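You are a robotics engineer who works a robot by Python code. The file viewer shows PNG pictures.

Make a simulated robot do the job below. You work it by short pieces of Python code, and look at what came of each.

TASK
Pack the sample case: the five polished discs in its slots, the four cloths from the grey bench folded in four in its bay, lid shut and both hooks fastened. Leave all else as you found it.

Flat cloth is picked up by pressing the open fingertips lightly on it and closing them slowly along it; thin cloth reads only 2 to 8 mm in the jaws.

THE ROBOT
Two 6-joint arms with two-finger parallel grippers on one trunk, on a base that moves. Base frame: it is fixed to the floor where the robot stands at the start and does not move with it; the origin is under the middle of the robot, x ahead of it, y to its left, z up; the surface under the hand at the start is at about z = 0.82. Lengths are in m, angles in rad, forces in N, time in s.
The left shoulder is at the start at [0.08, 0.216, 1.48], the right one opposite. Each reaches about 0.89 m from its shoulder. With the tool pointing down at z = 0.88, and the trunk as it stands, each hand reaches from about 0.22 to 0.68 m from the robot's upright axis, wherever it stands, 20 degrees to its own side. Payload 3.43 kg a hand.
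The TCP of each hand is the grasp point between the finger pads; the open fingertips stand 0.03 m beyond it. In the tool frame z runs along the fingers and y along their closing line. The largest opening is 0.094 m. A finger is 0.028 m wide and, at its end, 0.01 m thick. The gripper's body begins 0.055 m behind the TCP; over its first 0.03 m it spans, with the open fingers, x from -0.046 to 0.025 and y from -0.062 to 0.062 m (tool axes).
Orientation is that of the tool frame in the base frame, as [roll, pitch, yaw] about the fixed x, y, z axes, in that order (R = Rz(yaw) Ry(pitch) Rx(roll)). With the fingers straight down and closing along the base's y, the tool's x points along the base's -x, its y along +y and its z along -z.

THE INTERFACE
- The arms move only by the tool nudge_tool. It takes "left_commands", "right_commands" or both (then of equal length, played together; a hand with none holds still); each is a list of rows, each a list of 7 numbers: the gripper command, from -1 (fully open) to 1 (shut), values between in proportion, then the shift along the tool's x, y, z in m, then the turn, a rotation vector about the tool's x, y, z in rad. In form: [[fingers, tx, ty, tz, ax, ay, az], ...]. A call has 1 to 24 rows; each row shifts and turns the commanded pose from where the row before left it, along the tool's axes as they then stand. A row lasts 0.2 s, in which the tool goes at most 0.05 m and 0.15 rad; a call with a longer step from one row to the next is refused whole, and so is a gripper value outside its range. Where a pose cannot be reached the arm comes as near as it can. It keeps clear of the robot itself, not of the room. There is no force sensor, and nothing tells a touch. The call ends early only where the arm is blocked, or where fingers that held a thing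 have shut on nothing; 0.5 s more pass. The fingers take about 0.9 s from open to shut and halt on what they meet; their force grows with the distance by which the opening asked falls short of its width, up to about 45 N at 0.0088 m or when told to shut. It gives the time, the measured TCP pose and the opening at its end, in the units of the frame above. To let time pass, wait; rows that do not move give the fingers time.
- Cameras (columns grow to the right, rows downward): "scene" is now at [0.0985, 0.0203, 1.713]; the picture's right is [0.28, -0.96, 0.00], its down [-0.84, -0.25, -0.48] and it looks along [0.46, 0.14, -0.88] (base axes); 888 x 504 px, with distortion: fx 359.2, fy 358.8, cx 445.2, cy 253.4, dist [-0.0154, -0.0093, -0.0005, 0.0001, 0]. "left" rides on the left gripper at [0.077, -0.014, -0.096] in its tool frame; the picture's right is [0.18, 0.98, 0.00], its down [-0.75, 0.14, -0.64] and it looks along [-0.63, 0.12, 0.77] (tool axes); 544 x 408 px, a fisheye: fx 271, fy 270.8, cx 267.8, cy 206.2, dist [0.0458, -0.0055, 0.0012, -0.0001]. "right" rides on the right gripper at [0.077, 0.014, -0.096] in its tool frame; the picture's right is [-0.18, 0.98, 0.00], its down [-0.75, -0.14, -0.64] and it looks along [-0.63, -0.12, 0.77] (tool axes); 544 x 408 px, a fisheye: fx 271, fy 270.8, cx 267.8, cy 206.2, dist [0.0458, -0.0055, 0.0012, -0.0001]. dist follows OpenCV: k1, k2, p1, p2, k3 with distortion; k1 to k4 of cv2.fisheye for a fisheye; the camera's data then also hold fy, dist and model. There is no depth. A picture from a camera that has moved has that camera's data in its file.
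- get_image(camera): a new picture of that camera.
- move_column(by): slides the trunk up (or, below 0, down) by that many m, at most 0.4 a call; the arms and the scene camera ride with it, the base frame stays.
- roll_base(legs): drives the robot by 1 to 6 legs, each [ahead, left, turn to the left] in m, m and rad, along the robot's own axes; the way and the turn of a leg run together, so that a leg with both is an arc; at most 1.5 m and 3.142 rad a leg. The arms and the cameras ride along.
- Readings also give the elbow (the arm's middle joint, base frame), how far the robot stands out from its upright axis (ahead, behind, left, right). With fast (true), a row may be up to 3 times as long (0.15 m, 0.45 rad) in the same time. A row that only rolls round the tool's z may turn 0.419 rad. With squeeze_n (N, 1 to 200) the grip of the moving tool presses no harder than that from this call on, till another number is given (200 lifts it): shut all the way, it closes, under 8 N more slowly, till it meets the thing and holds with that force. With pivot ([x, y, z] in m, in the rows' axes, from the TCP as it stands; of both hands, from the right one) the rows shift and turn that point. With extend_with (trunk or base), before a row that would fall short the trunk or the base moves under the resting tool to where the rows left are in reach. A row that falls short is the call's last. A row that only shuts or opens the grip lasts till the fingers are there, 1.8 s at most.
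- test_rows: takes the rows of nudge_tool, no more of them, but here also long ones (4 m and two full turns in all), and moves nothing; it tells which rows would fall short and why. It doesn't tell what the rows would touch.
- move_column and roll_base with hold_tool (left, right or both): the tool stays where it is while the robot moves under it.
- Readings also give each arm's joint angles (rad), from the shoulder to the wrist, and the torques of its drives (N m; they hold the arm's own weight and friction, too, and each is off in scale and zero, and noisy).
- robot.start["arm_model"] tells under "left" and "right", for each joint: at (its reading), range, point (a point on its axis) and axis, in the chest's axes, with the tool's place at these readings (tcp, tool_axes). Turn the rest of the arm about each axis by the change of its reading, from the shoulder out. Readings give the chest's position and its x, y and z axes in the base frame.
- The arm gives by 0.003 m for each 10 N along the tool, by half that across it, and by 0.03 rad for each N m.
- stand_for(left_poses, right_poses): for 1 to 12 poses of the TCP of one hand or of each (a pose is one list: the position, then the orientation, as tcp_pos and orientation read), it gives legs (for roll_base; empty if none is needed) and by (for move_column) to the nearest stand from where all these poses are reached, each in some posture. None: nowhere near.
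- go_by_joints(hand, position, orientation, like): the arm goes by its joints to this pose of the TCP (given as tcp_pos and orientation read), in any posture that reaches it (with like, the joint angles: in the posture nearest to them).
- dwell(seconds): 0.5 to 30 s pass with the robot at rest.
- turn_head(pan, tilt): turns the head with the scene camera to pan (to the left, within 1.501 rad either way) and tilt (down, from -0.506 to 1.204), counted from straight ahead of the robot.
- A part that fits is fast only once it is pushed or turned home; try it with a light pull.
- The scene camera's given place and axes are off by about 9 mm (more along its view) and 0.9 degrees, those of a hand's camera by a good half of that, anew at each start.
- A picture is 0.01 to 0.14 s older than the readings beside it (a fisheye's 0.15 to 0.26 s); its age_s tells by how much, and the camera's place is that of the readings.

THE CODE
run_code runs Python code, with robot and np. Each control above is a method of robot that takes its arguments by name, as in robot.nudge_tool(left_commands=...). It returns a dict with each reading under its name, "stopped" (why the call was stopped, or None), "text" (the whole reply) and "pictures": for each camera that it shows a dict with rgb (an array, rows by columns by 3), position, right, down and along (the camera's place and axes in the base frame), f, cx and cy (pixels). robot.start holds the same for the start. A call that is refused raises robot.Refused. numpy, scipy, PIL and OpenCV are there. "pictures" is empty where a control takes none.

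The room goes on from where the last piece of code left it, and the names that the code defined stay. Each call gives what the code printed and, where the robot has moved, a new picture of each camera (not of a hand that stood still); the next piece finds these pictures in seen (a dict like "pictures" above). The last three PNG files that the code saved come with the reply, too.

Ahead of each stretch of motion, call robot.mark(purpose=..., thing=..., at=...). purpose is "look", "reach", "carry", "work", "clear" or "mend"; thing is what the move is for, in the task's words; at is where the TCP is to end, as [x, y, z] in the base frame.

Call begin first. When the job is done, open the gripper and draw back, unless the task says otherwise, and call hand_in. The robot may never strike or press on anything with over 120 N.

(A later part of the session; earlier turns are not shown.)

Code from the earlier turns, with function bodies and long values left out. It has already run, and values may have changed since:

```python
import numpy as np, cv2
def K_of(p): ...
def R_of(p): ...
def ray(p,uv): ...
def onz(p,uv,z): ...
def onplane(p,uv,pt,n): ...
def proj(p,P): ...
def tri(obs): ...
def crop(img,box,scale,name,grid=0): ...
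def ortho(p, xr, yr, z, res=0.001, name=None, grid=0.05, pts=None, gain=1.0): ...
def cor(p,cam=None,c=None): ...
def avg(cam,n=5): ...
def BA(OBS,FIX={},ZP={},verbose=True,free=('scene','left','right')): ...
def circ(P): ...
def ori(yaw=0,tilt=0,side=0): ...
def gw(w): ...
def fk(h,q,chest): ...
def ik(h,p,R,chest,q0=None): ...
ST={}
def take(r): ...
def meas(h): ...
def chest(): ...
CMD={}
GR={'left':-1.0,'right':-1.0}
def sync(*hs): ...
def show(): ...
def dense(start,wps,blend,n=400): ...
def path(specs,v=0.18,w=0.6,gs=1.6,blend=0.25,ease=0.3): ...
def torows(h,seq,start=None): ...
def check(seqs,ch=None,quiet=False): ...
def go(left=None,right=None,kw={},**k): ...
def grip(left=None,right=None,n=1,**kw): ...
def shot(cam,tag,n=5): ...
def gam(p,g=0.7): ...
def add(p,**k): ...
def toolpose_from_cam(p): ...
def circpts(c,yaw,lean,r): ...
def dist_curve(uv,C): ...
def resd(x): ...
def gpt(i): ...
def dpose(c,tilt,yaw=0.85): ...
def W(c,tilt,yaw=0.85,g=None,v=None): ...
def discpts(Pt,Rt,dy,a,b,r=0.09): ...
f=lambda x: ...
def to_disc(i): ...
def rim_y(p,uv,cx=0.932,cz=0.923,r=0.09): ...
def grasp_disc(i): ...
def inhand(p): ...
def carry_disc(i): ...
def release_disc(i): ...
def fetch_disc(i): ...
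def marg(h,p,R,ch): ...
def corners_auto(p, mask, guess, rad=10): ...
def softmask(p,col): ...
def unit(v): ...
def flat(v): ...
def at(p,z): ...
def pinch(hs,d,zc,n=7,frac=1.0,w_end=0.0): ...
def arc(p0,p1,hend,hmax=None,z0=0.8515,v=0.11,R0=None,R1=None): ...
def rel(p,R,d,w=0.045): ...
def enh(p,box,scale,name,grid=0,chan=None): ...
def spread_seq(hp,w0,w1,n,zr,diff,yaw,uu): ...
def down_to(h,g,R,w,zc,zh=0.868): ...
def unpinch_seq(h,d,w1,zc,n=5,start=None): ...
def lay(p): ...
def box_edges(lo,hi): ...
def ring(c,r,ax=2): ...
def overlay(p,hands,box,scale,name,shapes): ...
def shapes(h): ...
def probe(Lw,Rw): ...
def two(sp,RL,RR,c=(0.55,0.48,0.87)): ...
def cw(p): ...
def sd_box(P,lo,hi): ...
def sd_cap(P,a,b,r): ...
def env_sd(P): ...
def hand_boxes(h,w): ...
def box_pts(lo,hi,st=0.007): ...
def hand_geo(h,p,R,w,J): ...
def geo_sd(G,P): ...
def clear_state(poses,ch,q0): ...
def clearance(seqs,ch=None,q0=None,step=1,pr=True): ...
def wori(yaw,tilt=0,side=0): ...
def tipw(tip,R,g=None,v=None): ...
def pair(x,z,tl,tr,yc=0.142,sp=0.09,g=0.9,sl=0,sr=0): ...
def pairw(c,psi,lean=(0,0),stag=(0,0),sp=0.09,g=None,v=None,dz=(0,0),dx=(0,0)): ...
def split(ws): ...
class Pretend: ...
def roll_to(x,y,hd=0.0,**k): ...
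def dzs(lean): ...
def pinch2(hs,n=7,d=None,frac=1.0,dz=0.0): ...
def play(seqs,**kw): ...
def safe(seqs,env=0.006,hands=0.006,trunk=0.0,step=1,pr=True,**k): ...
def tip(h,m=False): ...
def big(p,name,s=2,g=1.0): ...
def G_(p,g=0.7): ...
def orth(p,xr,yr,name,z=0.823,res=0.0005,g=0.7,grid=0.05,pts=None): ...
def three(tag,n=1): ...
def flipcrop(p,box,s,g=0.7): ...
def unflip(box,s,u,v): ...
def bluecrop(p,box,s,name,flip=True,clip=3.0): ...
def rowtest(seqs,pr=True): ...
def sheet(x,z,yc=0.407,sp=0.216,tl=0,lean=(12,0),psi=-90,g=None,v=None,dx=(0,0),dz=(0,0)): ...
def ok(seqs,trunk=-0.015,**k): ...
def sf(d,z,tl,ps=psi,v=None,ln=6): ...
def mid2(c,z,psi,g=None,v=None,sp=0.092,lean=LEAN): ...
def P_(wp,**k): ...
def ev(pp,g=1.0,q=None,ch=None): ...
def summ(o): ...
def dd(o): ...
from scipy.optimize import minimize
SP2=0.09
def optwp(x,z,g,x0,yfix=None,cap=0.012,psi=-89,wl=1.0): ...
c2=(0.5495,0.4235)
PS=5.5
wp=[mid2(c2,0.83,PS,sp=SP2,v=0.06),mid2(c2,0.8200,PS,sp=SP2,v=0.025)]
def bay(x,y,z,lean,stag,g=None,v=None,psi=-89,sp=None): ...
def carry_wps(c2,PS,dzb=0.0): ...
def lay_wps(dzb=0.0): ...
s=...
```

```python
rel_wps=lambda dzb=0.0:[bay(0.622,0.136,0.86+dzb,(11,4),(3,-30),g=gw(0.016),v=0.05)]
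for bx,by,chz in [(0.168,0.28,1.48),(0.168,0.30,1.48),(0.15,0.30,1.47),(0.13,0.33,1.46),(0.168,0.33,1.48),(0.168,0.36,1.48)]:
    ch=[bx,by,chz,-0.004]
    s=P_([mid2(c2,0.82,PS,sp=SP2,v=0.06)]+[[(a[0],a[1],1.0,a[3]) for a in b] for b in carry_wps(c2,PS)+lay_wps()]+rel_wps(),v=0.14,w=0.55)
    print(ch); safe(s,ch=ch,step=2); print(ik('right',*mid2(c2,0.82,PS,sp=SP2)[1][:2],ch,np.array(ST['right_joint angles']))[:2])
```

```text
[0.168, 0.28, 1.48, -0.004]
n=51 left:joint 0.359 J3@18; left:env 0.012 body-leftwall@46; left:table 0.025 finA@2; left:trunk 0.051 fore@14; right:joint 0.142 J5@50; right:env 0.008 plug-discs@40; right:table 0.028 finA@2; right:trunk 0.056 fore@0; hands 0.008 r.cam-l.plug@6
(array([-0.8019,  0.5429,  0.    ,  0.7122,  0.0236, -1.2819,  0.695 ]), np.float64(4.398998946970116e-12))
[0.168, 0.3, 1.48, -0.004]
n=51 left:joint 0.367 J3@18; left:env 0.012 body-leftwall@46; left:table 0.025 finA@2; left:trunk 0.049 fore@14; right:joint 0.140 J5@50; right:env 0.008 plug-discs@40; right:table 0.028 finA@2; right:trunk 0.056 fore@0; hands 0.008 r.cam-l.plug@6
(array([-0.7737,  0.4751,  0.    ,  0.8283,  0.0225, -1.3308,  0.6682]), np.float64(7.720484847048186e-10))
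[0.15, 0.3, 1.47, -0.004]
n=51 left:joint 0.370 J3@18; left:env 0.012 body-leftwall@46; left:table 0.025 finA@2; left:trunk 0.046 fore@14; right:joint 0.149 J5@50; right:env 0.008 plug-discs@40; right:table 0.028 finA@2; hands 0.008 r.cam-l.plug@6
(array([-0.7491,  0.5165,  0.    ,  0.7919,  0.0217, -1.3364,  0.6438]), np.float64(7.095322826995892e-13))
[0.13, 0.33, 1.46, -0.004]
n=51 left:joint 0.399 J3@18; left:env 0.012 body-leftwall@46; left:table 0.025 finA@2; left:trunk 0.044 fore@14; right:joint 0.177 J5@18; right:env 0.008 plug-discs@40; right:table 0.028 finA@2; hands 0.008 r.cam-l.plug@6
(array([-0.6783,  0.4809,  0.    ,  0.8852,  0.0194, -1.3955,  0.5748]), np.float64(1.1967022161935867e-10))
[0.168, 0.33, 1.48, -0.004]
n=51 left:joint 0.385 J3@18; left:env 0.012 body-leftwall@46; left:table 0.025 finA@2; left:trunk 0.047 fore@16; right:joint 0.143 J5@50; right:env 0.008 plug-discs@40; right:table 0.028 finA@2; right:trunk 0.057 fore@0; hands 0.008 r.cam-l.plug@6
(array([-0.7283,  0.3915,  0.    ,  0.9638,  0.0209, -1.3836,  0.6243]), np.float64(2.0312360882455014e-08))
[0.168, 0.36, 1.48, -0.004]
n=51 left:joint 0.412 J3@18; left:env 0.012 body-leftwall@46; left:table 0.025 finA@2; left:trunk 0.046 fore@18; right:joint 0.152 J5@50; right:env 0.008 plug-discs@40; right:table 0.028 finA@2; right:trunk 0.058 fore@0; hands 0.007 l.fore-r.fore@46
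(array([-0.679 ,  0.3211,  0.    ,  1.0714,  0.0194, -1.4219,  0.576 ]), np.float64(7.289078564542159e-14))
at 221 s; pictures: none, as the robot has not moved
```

```python
robot.mark(purpose='reach',thing='blue cloth midline',at=[0.54,0.423,0.88])
old=dict(CMD)
r=roll_to(0.158,0.33,0.0,hold_tool='both'); print(r['text'])
sync(); show(); print([np.round(CMD[h][0]-old[h][0],4) for h in CMD])
S74,L74,R74=three('74',2)
orth(R74,(0.40,0.72),(0.24,0.60),'c.png',res=0.0004,z=0.822)
orth(L74,(0.40,0.72),(0.24,0.60),'b.png',res=0.0004,z=0.822)
```

```text
clock: 223.7
left_tcp_pos: [0.482, 0.4171, 0.8816]
left_orientation: [3.142, 0.517, -3.074]
left_width: 0.0785
left_joint angles: [-0.745, -0.428, 0.0, 1.876, -0.415, -1.114, 0.939]
left_joint torques: [0.44, 1.32, 0.2, 7.64, -0.37, 0.45, -0.11]
left_elbow: [0.153, 0.622, 1.135]
right_tcp_pos: [0.589, 0.4206, 0.8789]
right_orientation: [-3.135, -0.04, -3.077]
right_width: 0.0788
right_joint angles: [-0.717, 0.367, 0.0, 1.094, 0.019, -1.497, 0.646]
right_joint torques: [-0.54, 15.34, 0.76, 5.09, -0.01, -0.27, 0.17]
right_elbow: [0.361, 0.219, 1.156]
trunk travel left (down, up): [-0.812, 0.028]
robot x, y, heading: [0.1554, 0.3319, -0.003]
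stands out: [0.49, 0.38, 0.37, 0.34]
chest position: [0.1578, 0.327, 1.4803]
chest axes: [[1.0, -0.0049, -0.0005], [0.0049, 1.0, 0.0003], [0.0005, -0.0003, 1.0]]
head pan, tilt: [0.052, 1.098]
left tcp [0.482  0.4171 0.8816] err mm [0. 0. 0.] rot [0. 0. 0.] w 0.0785 q [-0.745, -0.428, 0.0, 1.876, -0.415, -1.114, 0.939] tq [0.44, 1.32, 0.2, 7.64, -0.37, 0.45, -0.11]
right tcp [0.589  0.4206 0.8789] err mm [0. 0. 0.] rot [0. 0. 0.] w 0.0788 q [-0.717, 0.367, 0.0, 1.094, 0.019, -1.497, 0.646] tq [-0.54, 15.34, 0.76, 5.09, -0.01, -0.27, 0.17]
clock 223.7 base [0.1554, 0.3319, -0.003] chest [0.1578, 0.327, 1.4803] stopped None
[array([ 0.0019, -0.0016, -0.0009]), array([ 0.0011, -0.0057, -0.0015])]
at 224 s; pictures: scene, right, left, c.png, b.png
```

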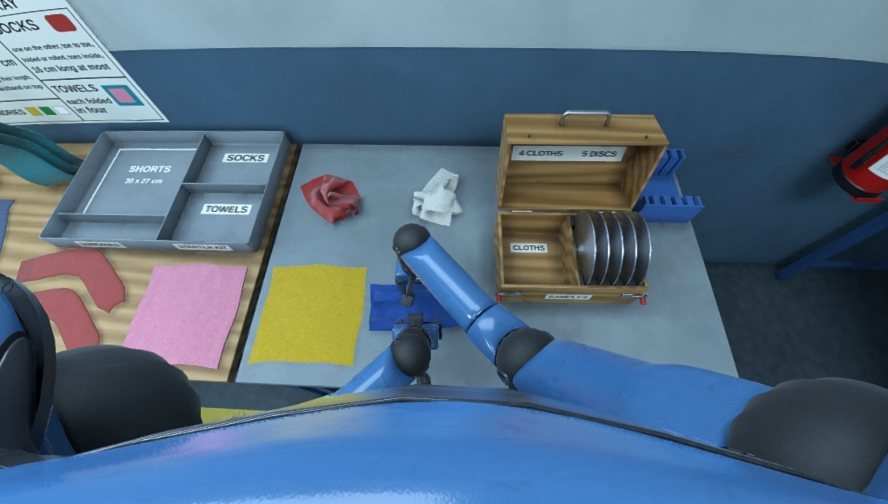

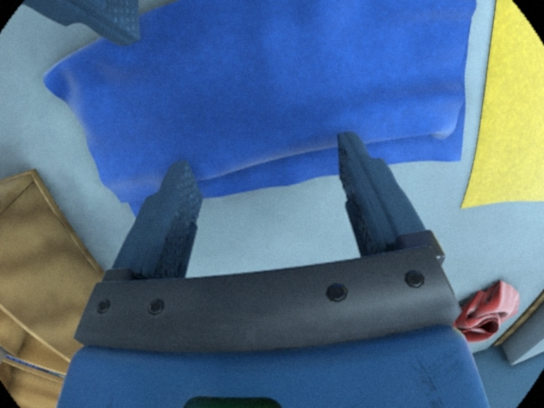

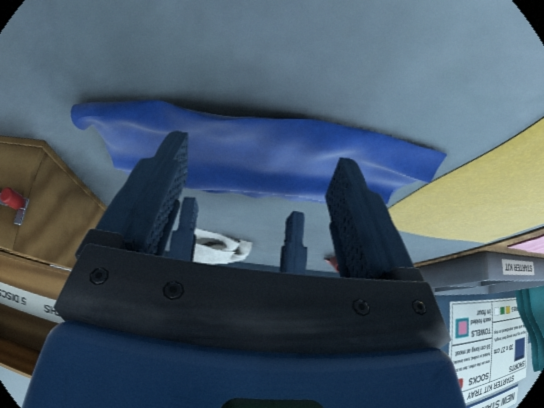

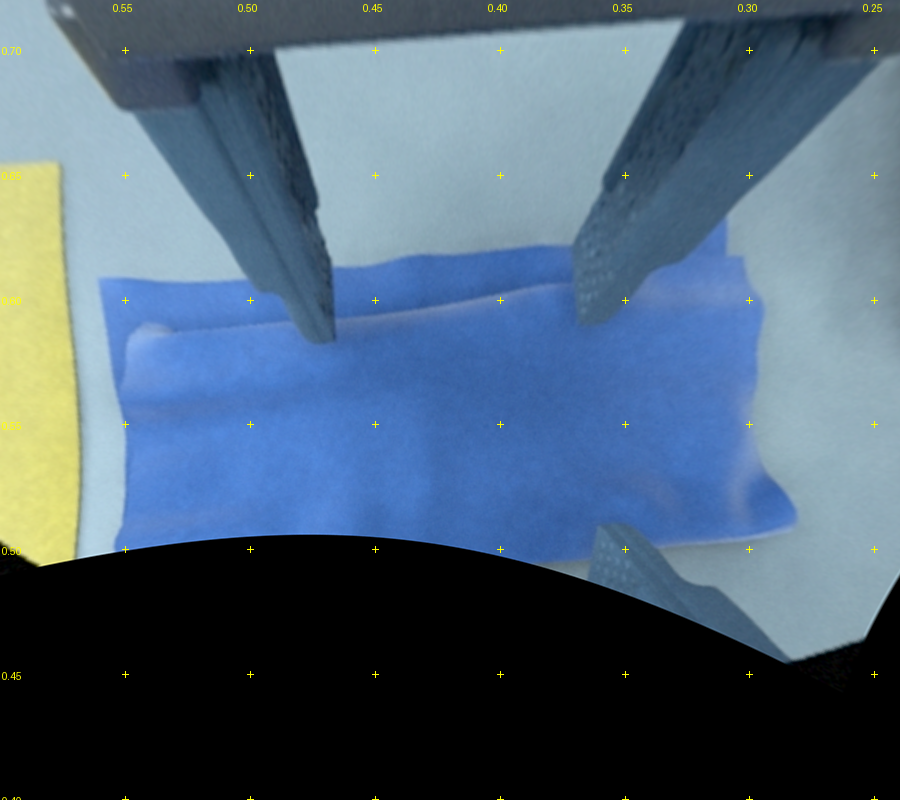

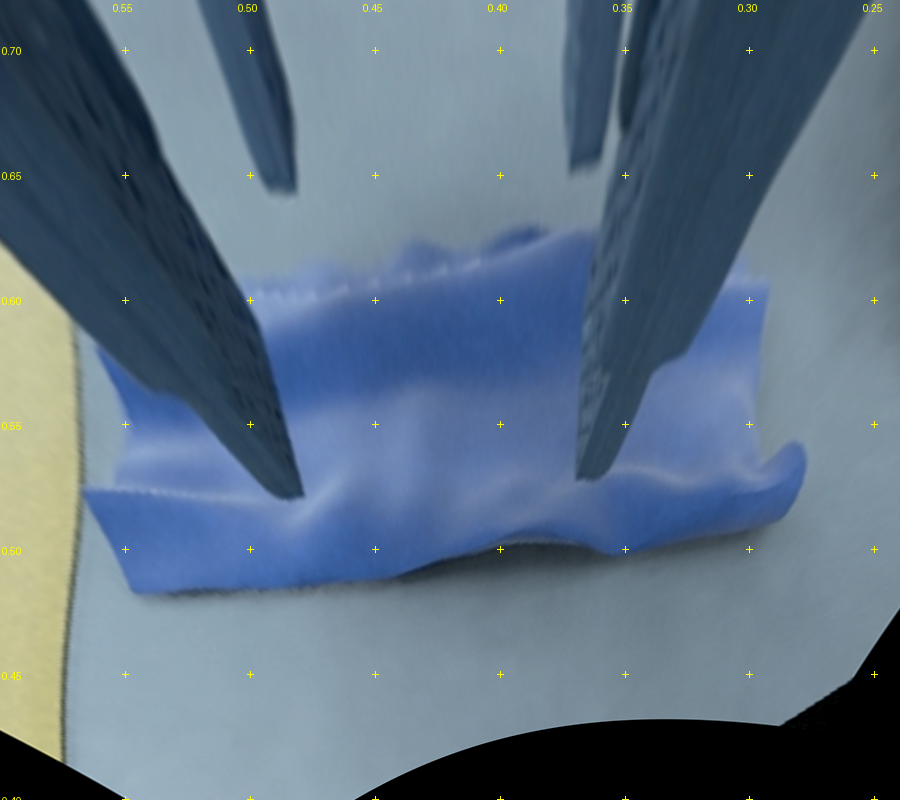

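```python
r=robot.get_image(camera='left'); print([k for k in r])
if 'left_tcp_pos' in r: take(r); sync(); show()
wp=[mid2(c2,0.832,PS,sp=SP2,v=0.06)]
s=P_(wp)
if ok(s):
    robot.mark(purpose='reach',thing='blue cloth midline',at=[0.55,0.424,0.85])
    s=P_([mid2(c2,0.83,PS,sp=SP2,v=0.06),mid2(c2,0.8205,PS,sp=SP2,v=0.025)])
    play(s); show()
    S74,L74,R74=three('74',1)
    big(L74,'a.png',2,0.75); big(R74,'b.png',2,0.85)
```

```text
['stopped', 'text', 'taken', 'pictures']
n=3 left:joint 0.708 J3@0; left:env 0.128 finB-hookL@2; right:joint 0.530 J5@0; right:env 0.125 finB-hookL@0; right:trunk 0.059 fore@0; hands 0.008 r.cam-l.plug@2
left tcp [0.4894 0.4179 0.8545] err mm [-0.4  0.2  1.5] rot [ 0.    -0.001 -0.   ] w 0.0785 q [-0.73, -0.387, 0.0, 1.759, -0.442, -1.045, 0.991] tq [-0.25, 0.75, 0.14, 6.22, -0.21, 0.39, -0.02]
right tcp [0.5953 0.4284 0.8529] err mm [-0.   0.5  2. ] rot [-0.002 -0.    -0.   ] w 0.0788 q [-0.719, 0.431, 0.0, 0.909, 0.019, -1.368, 0.614] tq [0.14, 13.79, 0.75, 5.1, -0.04, -0.18, 0.09]
clock 225.0 base [0.1554, 0.3319, -0.003] chest [0.1565, 0.3273, 1.4804] stopped None
at 225 s; pictures: scene, right, left, a.png, b.png
```

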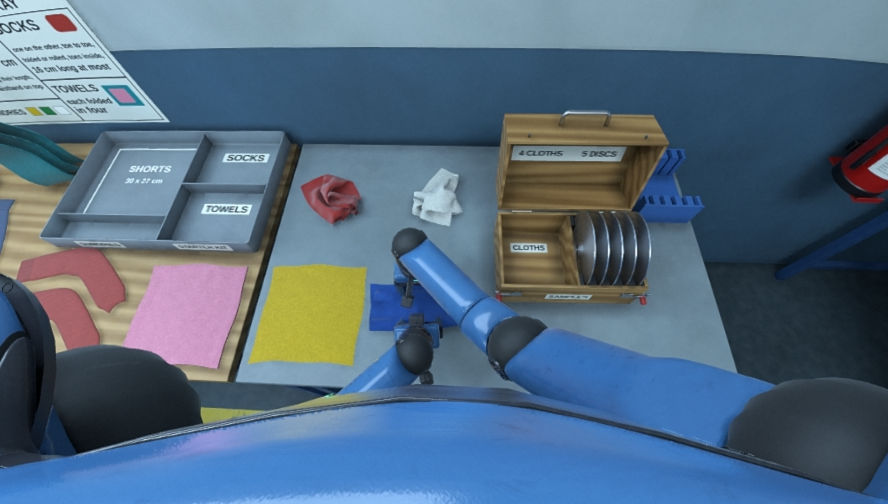

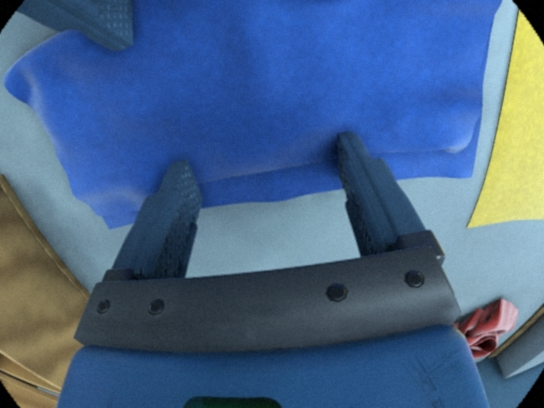

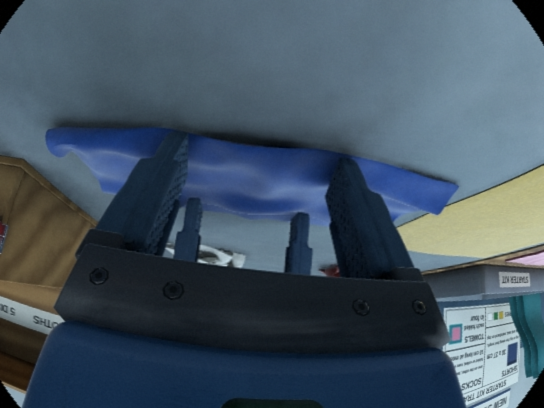

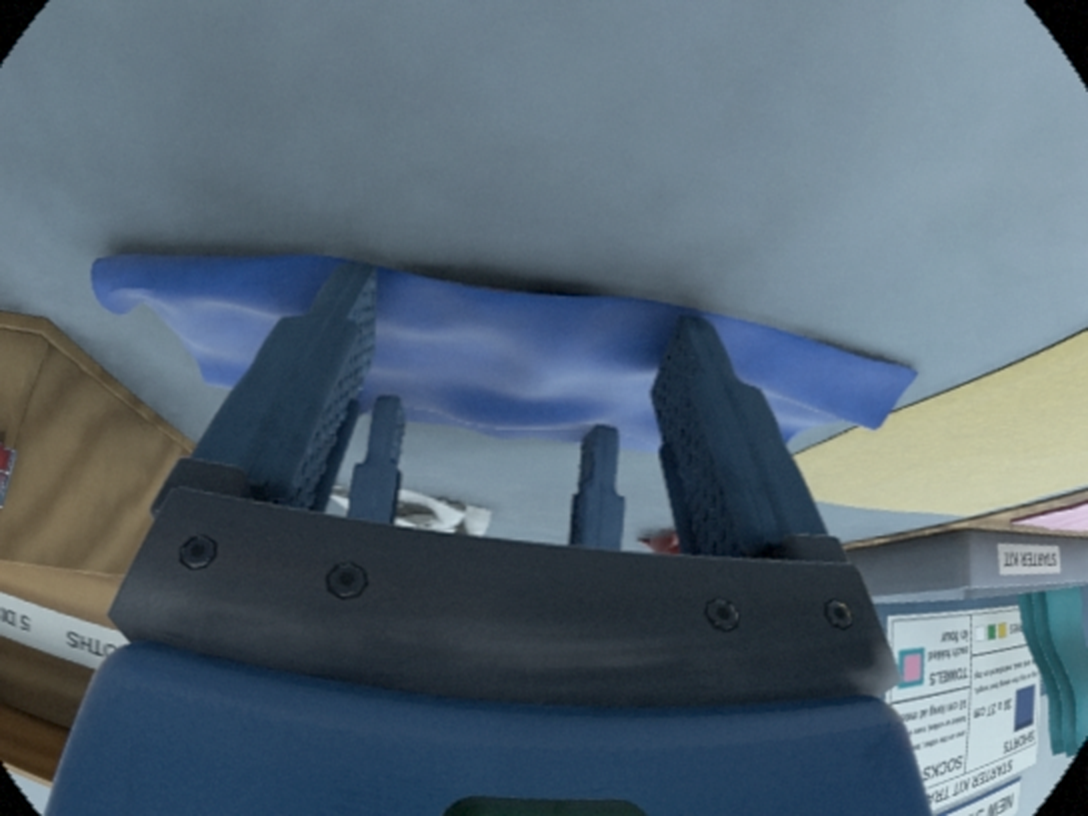

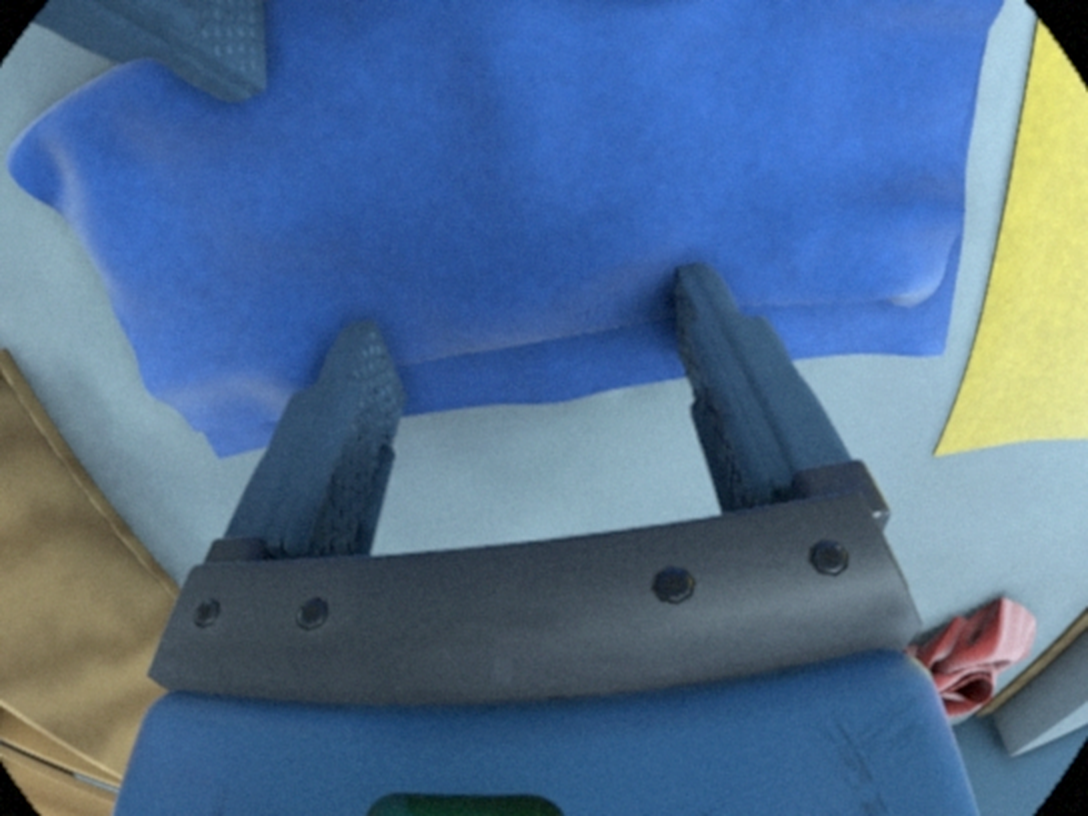

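```python
robot.mark(purpose='work',thing='blue cloth',at=[0.55,0.424,0.85])
def pinch3(hs,n=7,d=None,frac=1.0,dz=0.0,hold=2):
    s={}
    for h in hs:
        p,R=CMD[h]; w0=(1-GR[h])*0.047; seq=[]; dd=np.zeros(3) if d is None else (d[h] if isinstance(d,dict) else d)
        for i in range(1,n+1):
            w=w0*(1-i/n); seq.append((p+dd*(w0-max(w,0.003))/2*frac+[0,0,dz],R,gw(w)))
        seq+= [seq[-1]]*hold; s[h]=seq
    return play(s)
pinch3(['left','right'],10,dz=-0.0004); show()
S75,L75,R75=three('75',2)
big(L75,'a.png',2,0.75); big(R75,'b.png',2,0.85)
```

```text
left tcp [0.4891 0.4178 0.8548] err mm [-0.7  0.1  2.2] rot [ 0.002 -0.008  0.002] w 0.0037 q [-0.737, -0.389, 0.0, 1.759, -0.452, -1.044, 1.004] tq [-0.17, 0.54, 0.16, 5.43, 0.28, 0.2, -0.07]
right tcp [0.5953 0.4289 0.8528] err mm [-0.   1.   2.3] rot [ 0.004 -0.004  0.001] w 0.005 q [-0.719, 0.428, 0.0, 0.915, 0.023, -1.365, 0.611] tq [0.5, 13.22, 0.79, 4.59, -0.29, -0.26, 0.13]
clock 235.6 base [0.1554, 0.3319, -0.003] chest [0.1561, 0.3277, 1.4803] stopped None
at 236 s; pictures: scene, right, left, a.png, b.png
```

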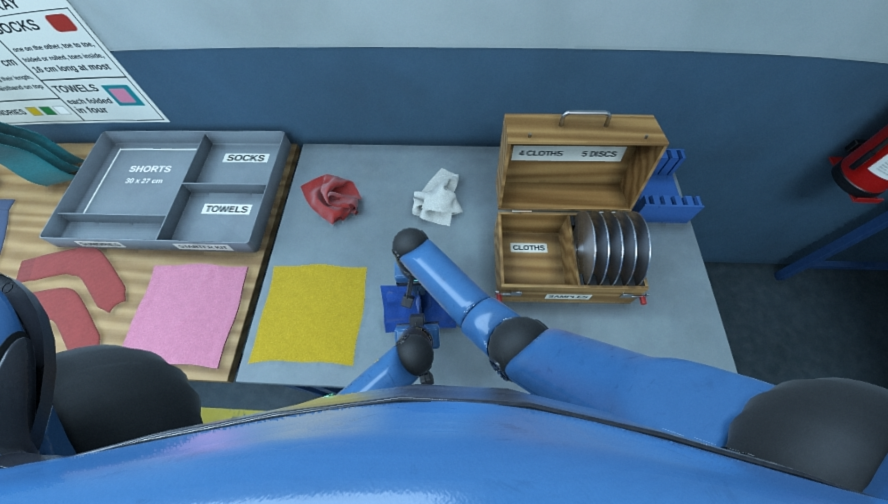

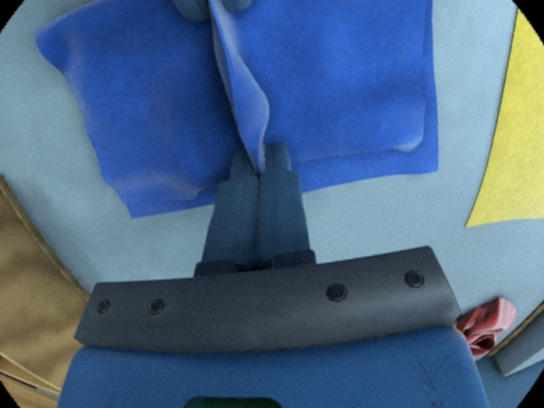

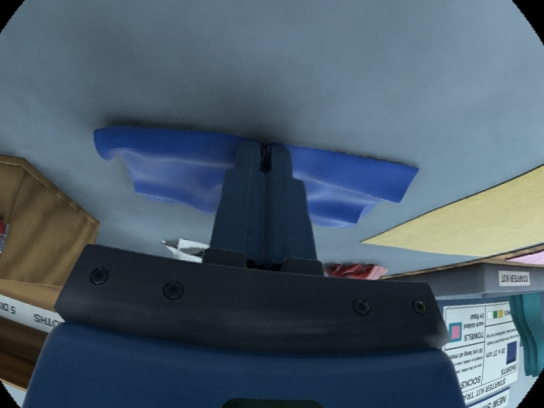

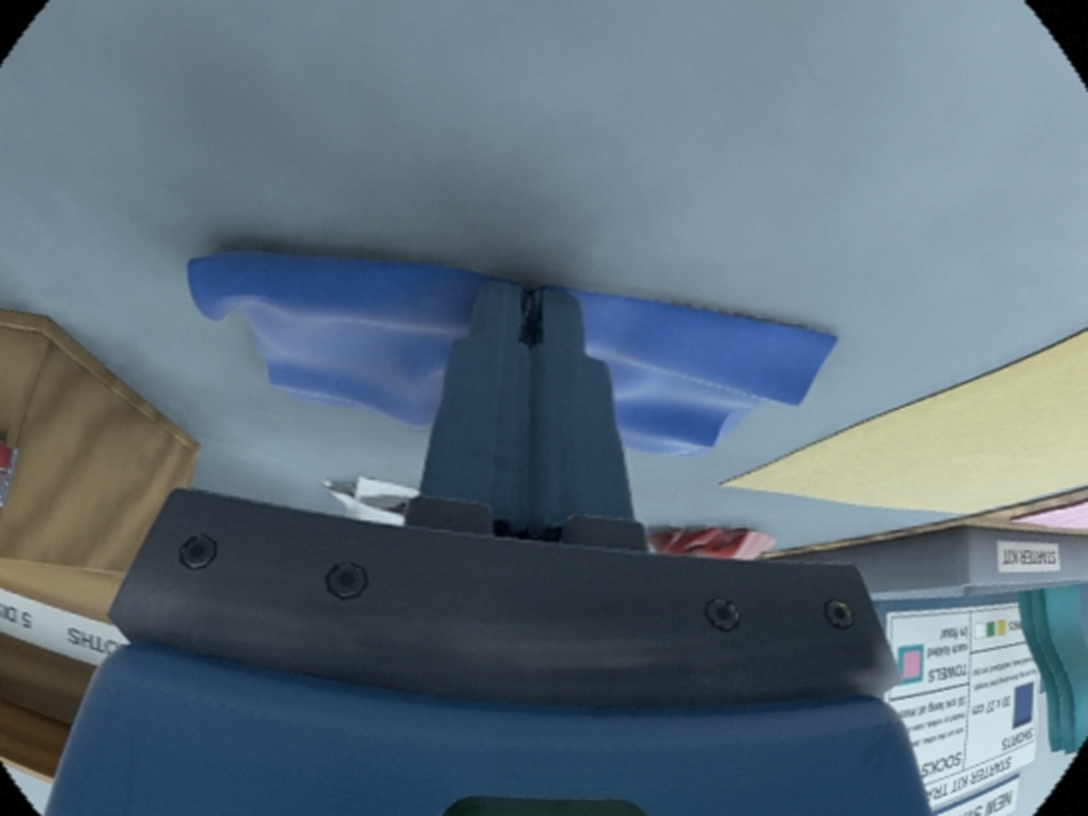

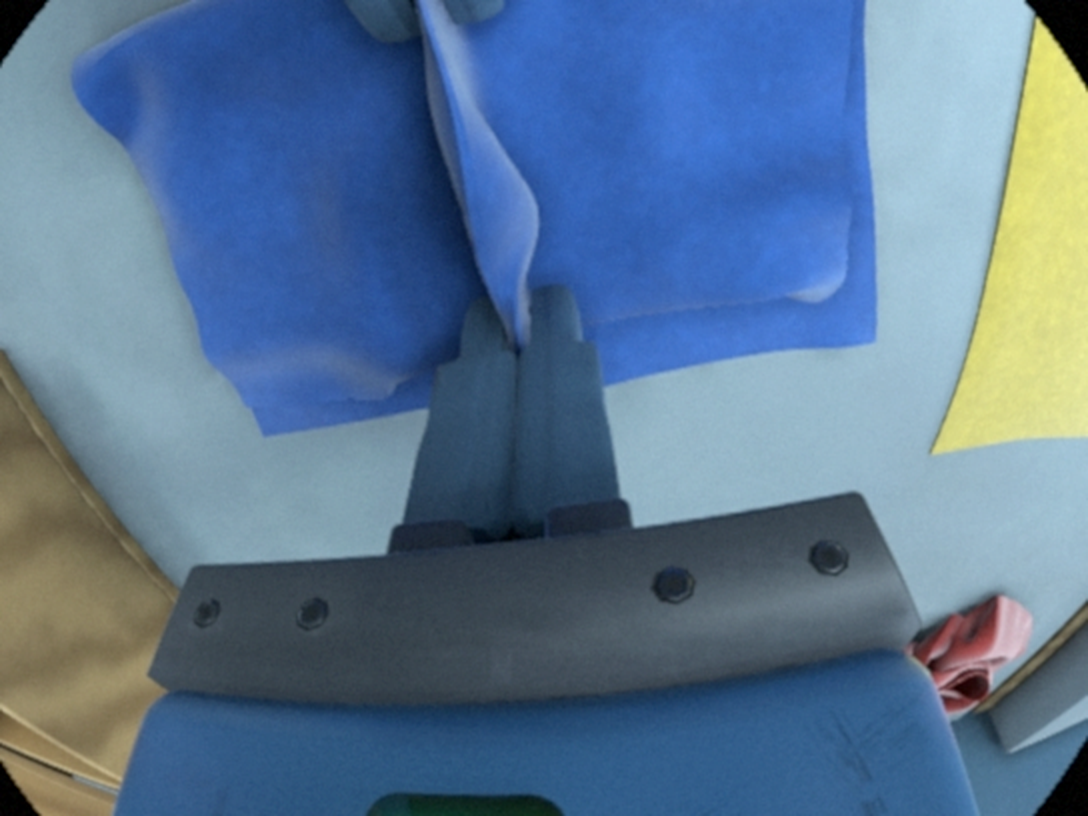

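```python
def carry_wps(c2,PS):
    return [mid2(c2,0.86,PS,sp=SP2,v=0.06),
      pairw((c2[0]+0.02,c2[1]-0.01,0.94),PS-4,lean=(33,0),stag=(0,0),sp=SP2,v=0.1),
      pairw((0.625,0.375,0.99),-40,lean=(42,-11),stag=(13,12),sp=SP2),
      bay(0.68,0.29,1.027,(31,-2),(25,24),psi=-85),
      bay(0.735,0.142,1.027,(30,-2),(26,23)),
      bay(0.745,0.135,0.985,(30,-2),(24,18),v=0.08)]
s=P_(carry_wps(c2,PS),v=0.13,w=0.55,blend=0.4)
if ok(s):
    robot.mark(purpose='carry',thing='blue cloth',at=[0.735,0.14,1.01])
    play(s); show()
    S76,L76,R76=three('76',1)
    big(L76,'a.png',2,0.75); big(R76,'b.png',2,0.85)
```

```text
n=34 left:joint 0.406 J3@14; left:env 0.046 body-lid@33; left:table 0.023 finA@0; left:trunk 0.049 fore@11; right:joint 0.207 J5@14; right:env 0.036 finB-discs@33; right:table 0.027 finA@0; right:trunk 0.060 fore@4; hands 0.008 r.cam-l.plug@1
left tcp [0.7334 0.195  1.0089] err mm [0.  0.2 0.2] rot [-0.003 -0.004  0.005] w 0.0037 q [-0.525, 0.375, 0.0, 1.354, 0.271, -1.121, -1.173] tq [0.07, 17.45, 0.23, 8.13, 0.24, 0.71, -0.12]
right tcp [0.7357 0.0892 1.0139] err mm [-0.8  0.4  0.4] rot [ 0.002 -0.005  0.005] w 0.0046 q [0.066, 0.248, 0.0, 1.662, 0.066, -1.595, 1.484] tq [-0.42, 12.97, 0.89, 5.78, 0.04, 0.22, 0.21]
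clock 243.7 base [0.1554, 0.3319, -0.003] chest [0.1573, 0.3275, 1.4803] stopped None
at 244 s; pictures: scene, right, left, a.png, b.png
```

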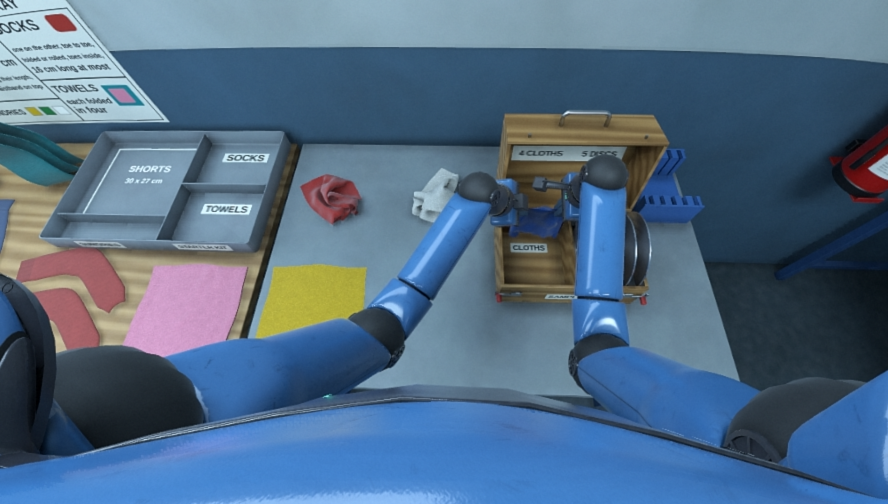

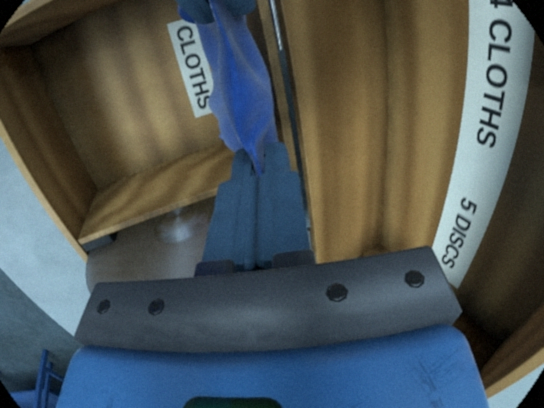

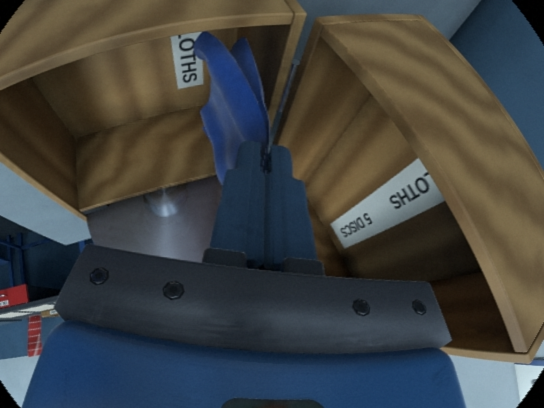

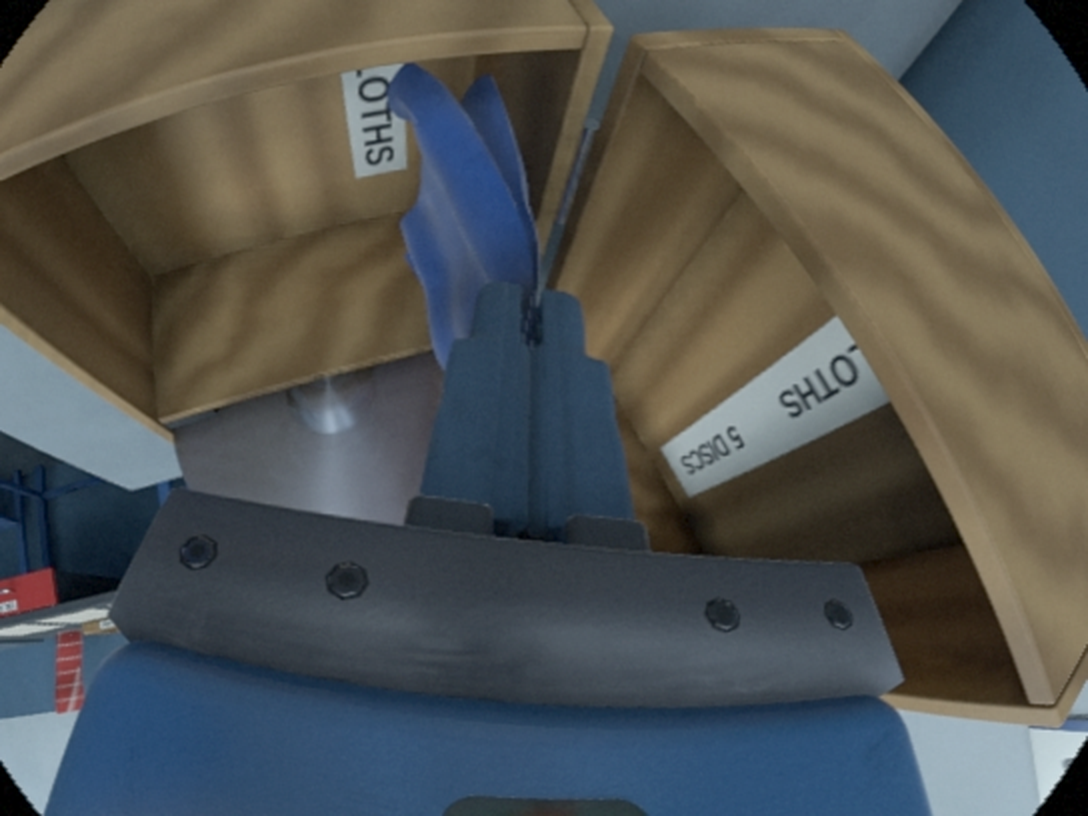

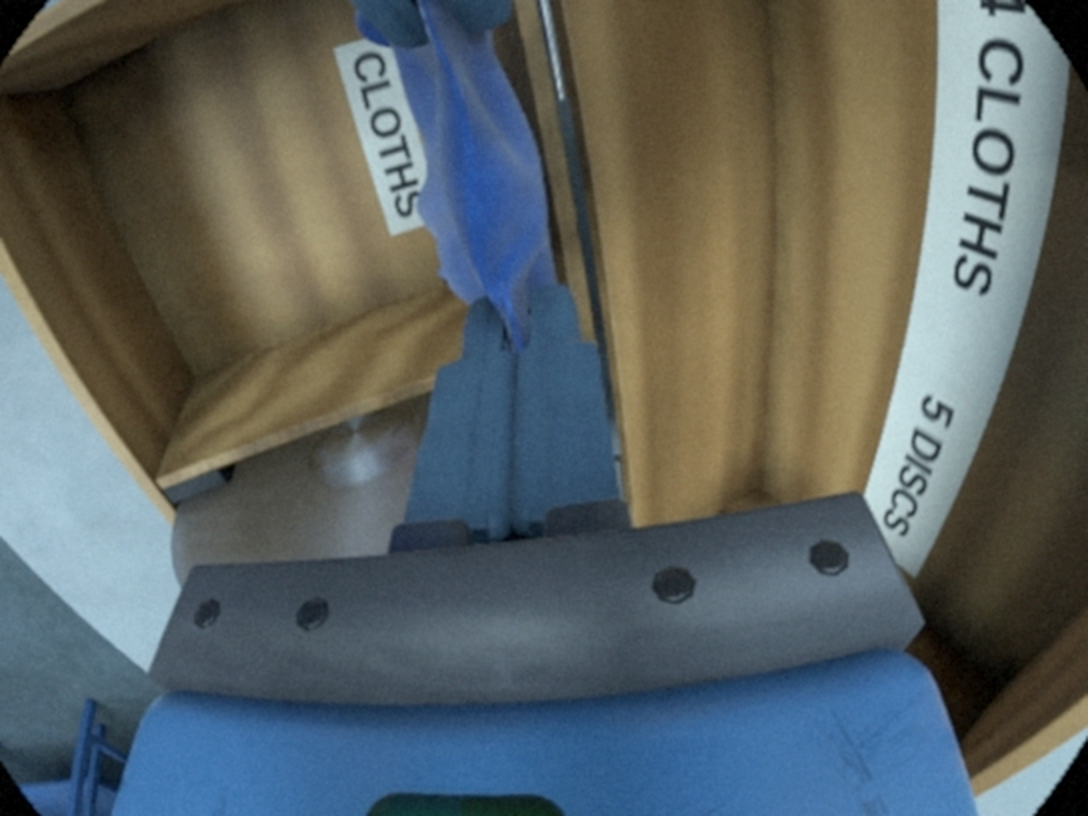

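```python
def lay_wps(dzb=0.0):
    return [bay(0.752,0.135,0.955+dzb,(27,-1),(26,5),v=0.08),bay(0.751,0.135,0.923+dzb,(20,1),(27,-4),v=0.08),bay(0.72,0.138,0.905+dzb,(17,3),(21,-12),v=0.07),bay(0.69,0.137,0.882+dzb,(13,4),(15,-19),v=0.07),bay(0.66,0.132,0.857+dzb,(7,6),(9,-26),v=0.07)]
s=P_(lay_wps(),v=0.1,w=0.5,blend=0.25)
if ok(s):
    robot.mark(purpose='carry',thing='blue cloth',at=[0.66,0.132,0.885])
    play(s); show()
    S77,L77,R77=three('77',2)
    big(L77,'a.png',2,0.7); big(R77,'b.png',2,0.8); bluecrop(S77,(480,190,620,310),8,'c.png',False,1)
```

```text
n=14 left:joint 0.812 J5@13; left:env 0.009 tipA-back@4; right:joint 0.273 J5@9; right:env 0.009 fore-lid@8; hands 0.008 r.cam-l.body@4
left tcp [0.6542 0.1803 0.8869] err mm [-0.3 -0.3  0.5] rot [ 0.002 -0.     0.002] w 0.0037 q [-0.719, 0.494, 0.0, 0.906, -0.017, -1.201, -0.833] tq [1.08, 18.42, 0.26, 6.72, -0.09, 0.17, -0.12]
right tcp [0.6733 0.0913 0.8841] err mm [-0.5  0.9  0.3] rot [ 0.002 -0.    -0.006] w 0.0043 q [-0.009, 0.604, 0.0, 0.646, -0.108, -1.702, 1.55] tq [0.54, 17.5, 0.86, 5.09, -0.4, -0.95, 0.06]
clock 247.3 base [0.1554, 0.3319, -0.003] chest [0.1575, 0.3273, 1.4803] stopped None
at 247 s; pictures: scene, right, left, a.png, b.png, c.png
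```

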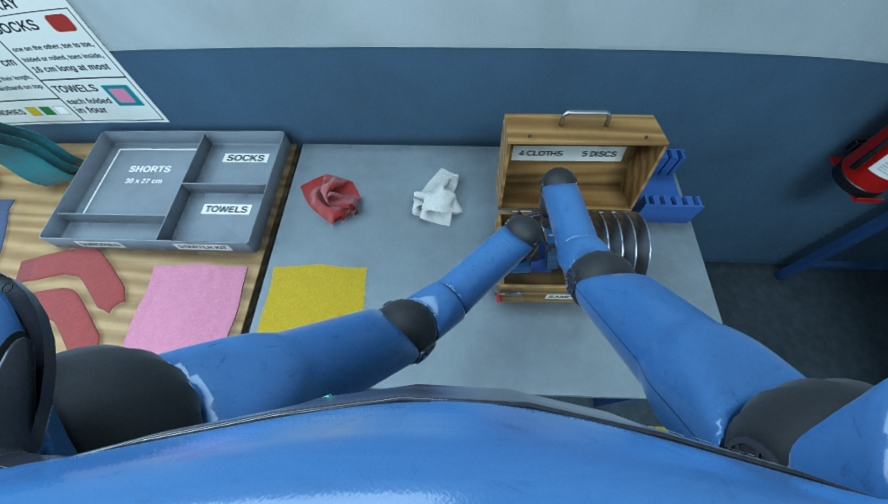

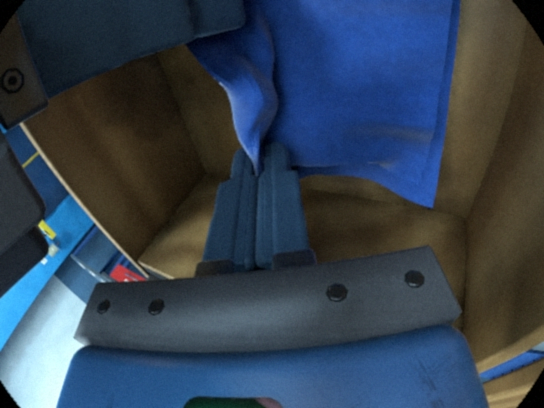

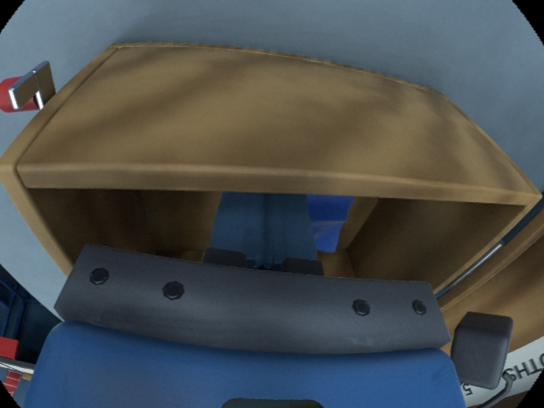

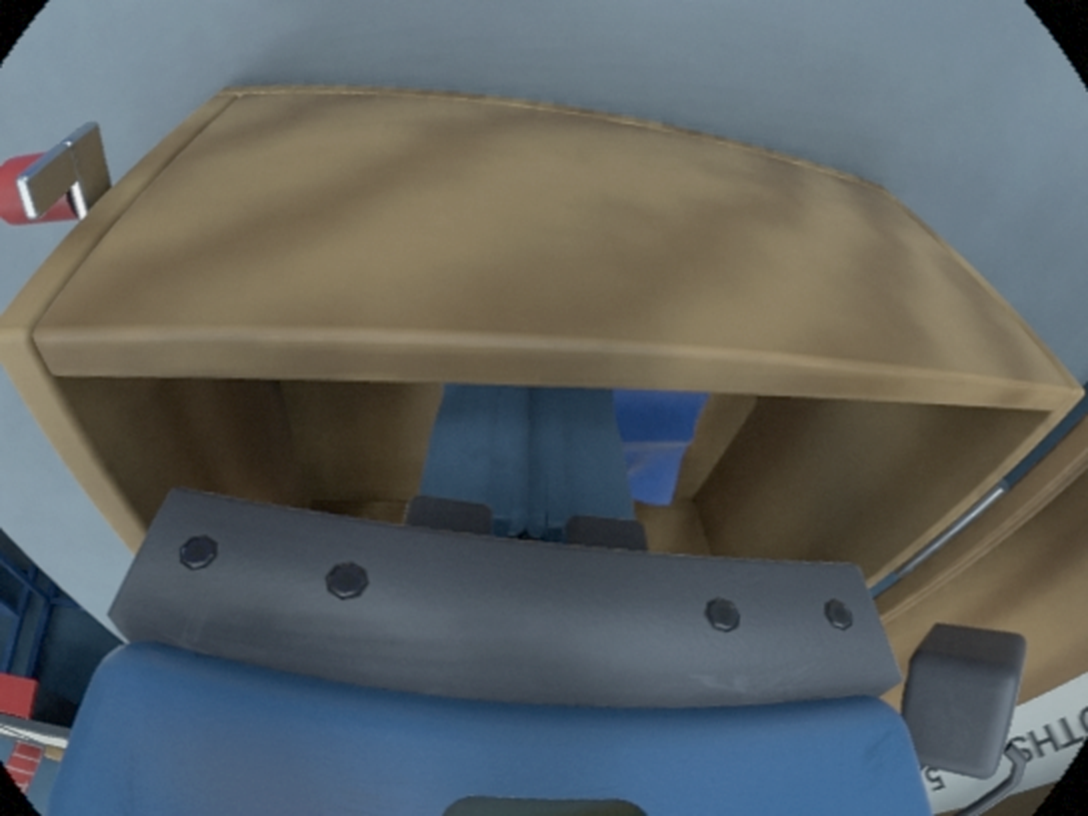

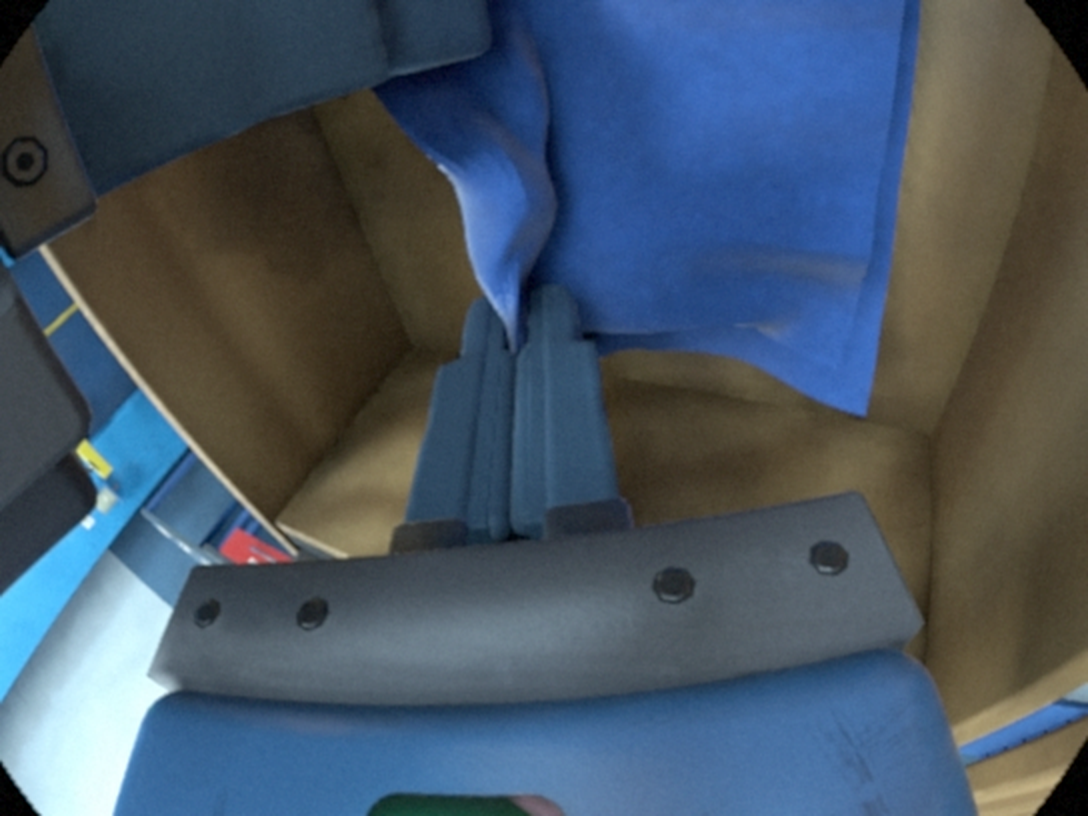

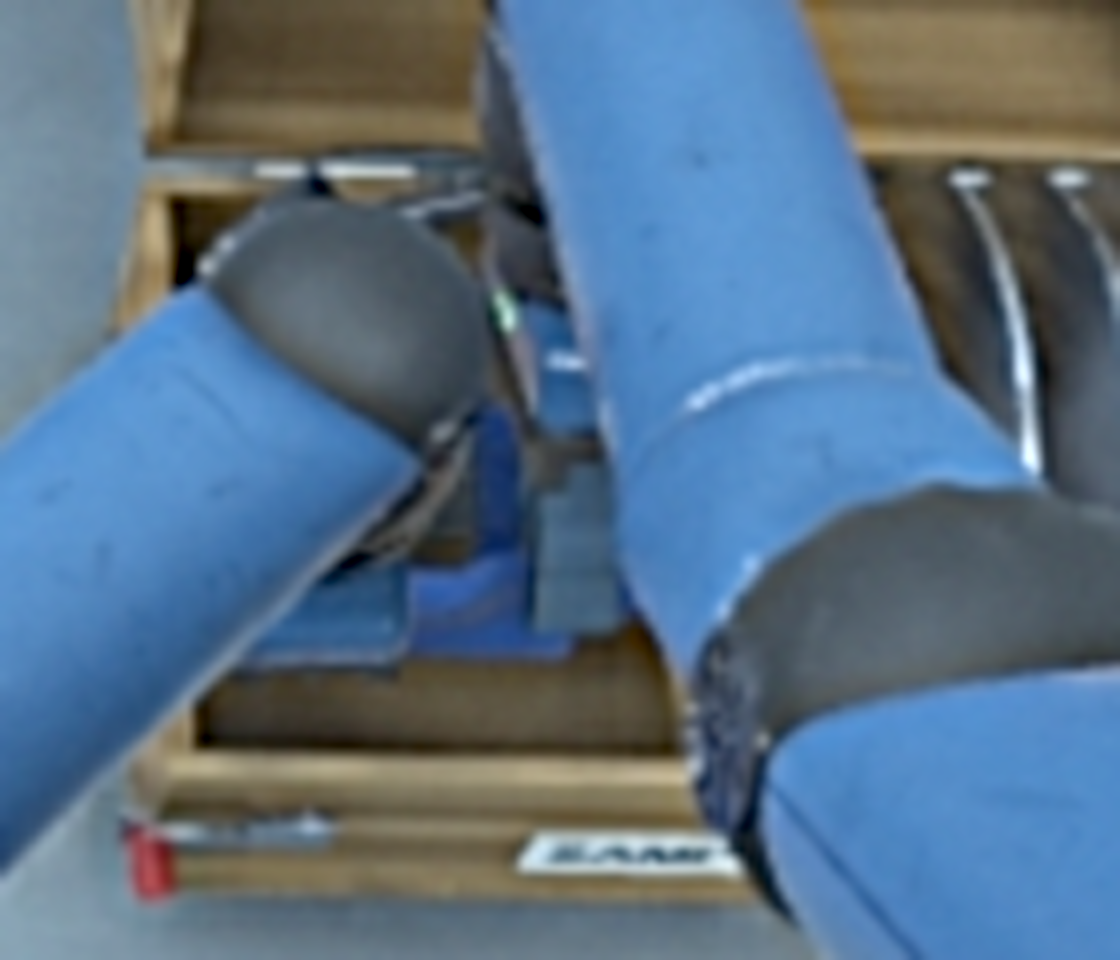

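```python
S77,L77,R77=three('77',6)
orth(R77,(0.58,0.79),(0.03,0.24),'a.png',res=0.00025,z=0.83,grid=0.02,g=0.7)
orth(S77,(0.58,0.79),(0.03,0.24),'b.png',res=0.00025,z=0.83,grid=0.02,g=0.6)
bluecrop(R77,(160,0,320,190),6,'c.png',False,1.0)
```

```text
at 247 s; pictures: a.png, b.png, c.png
```

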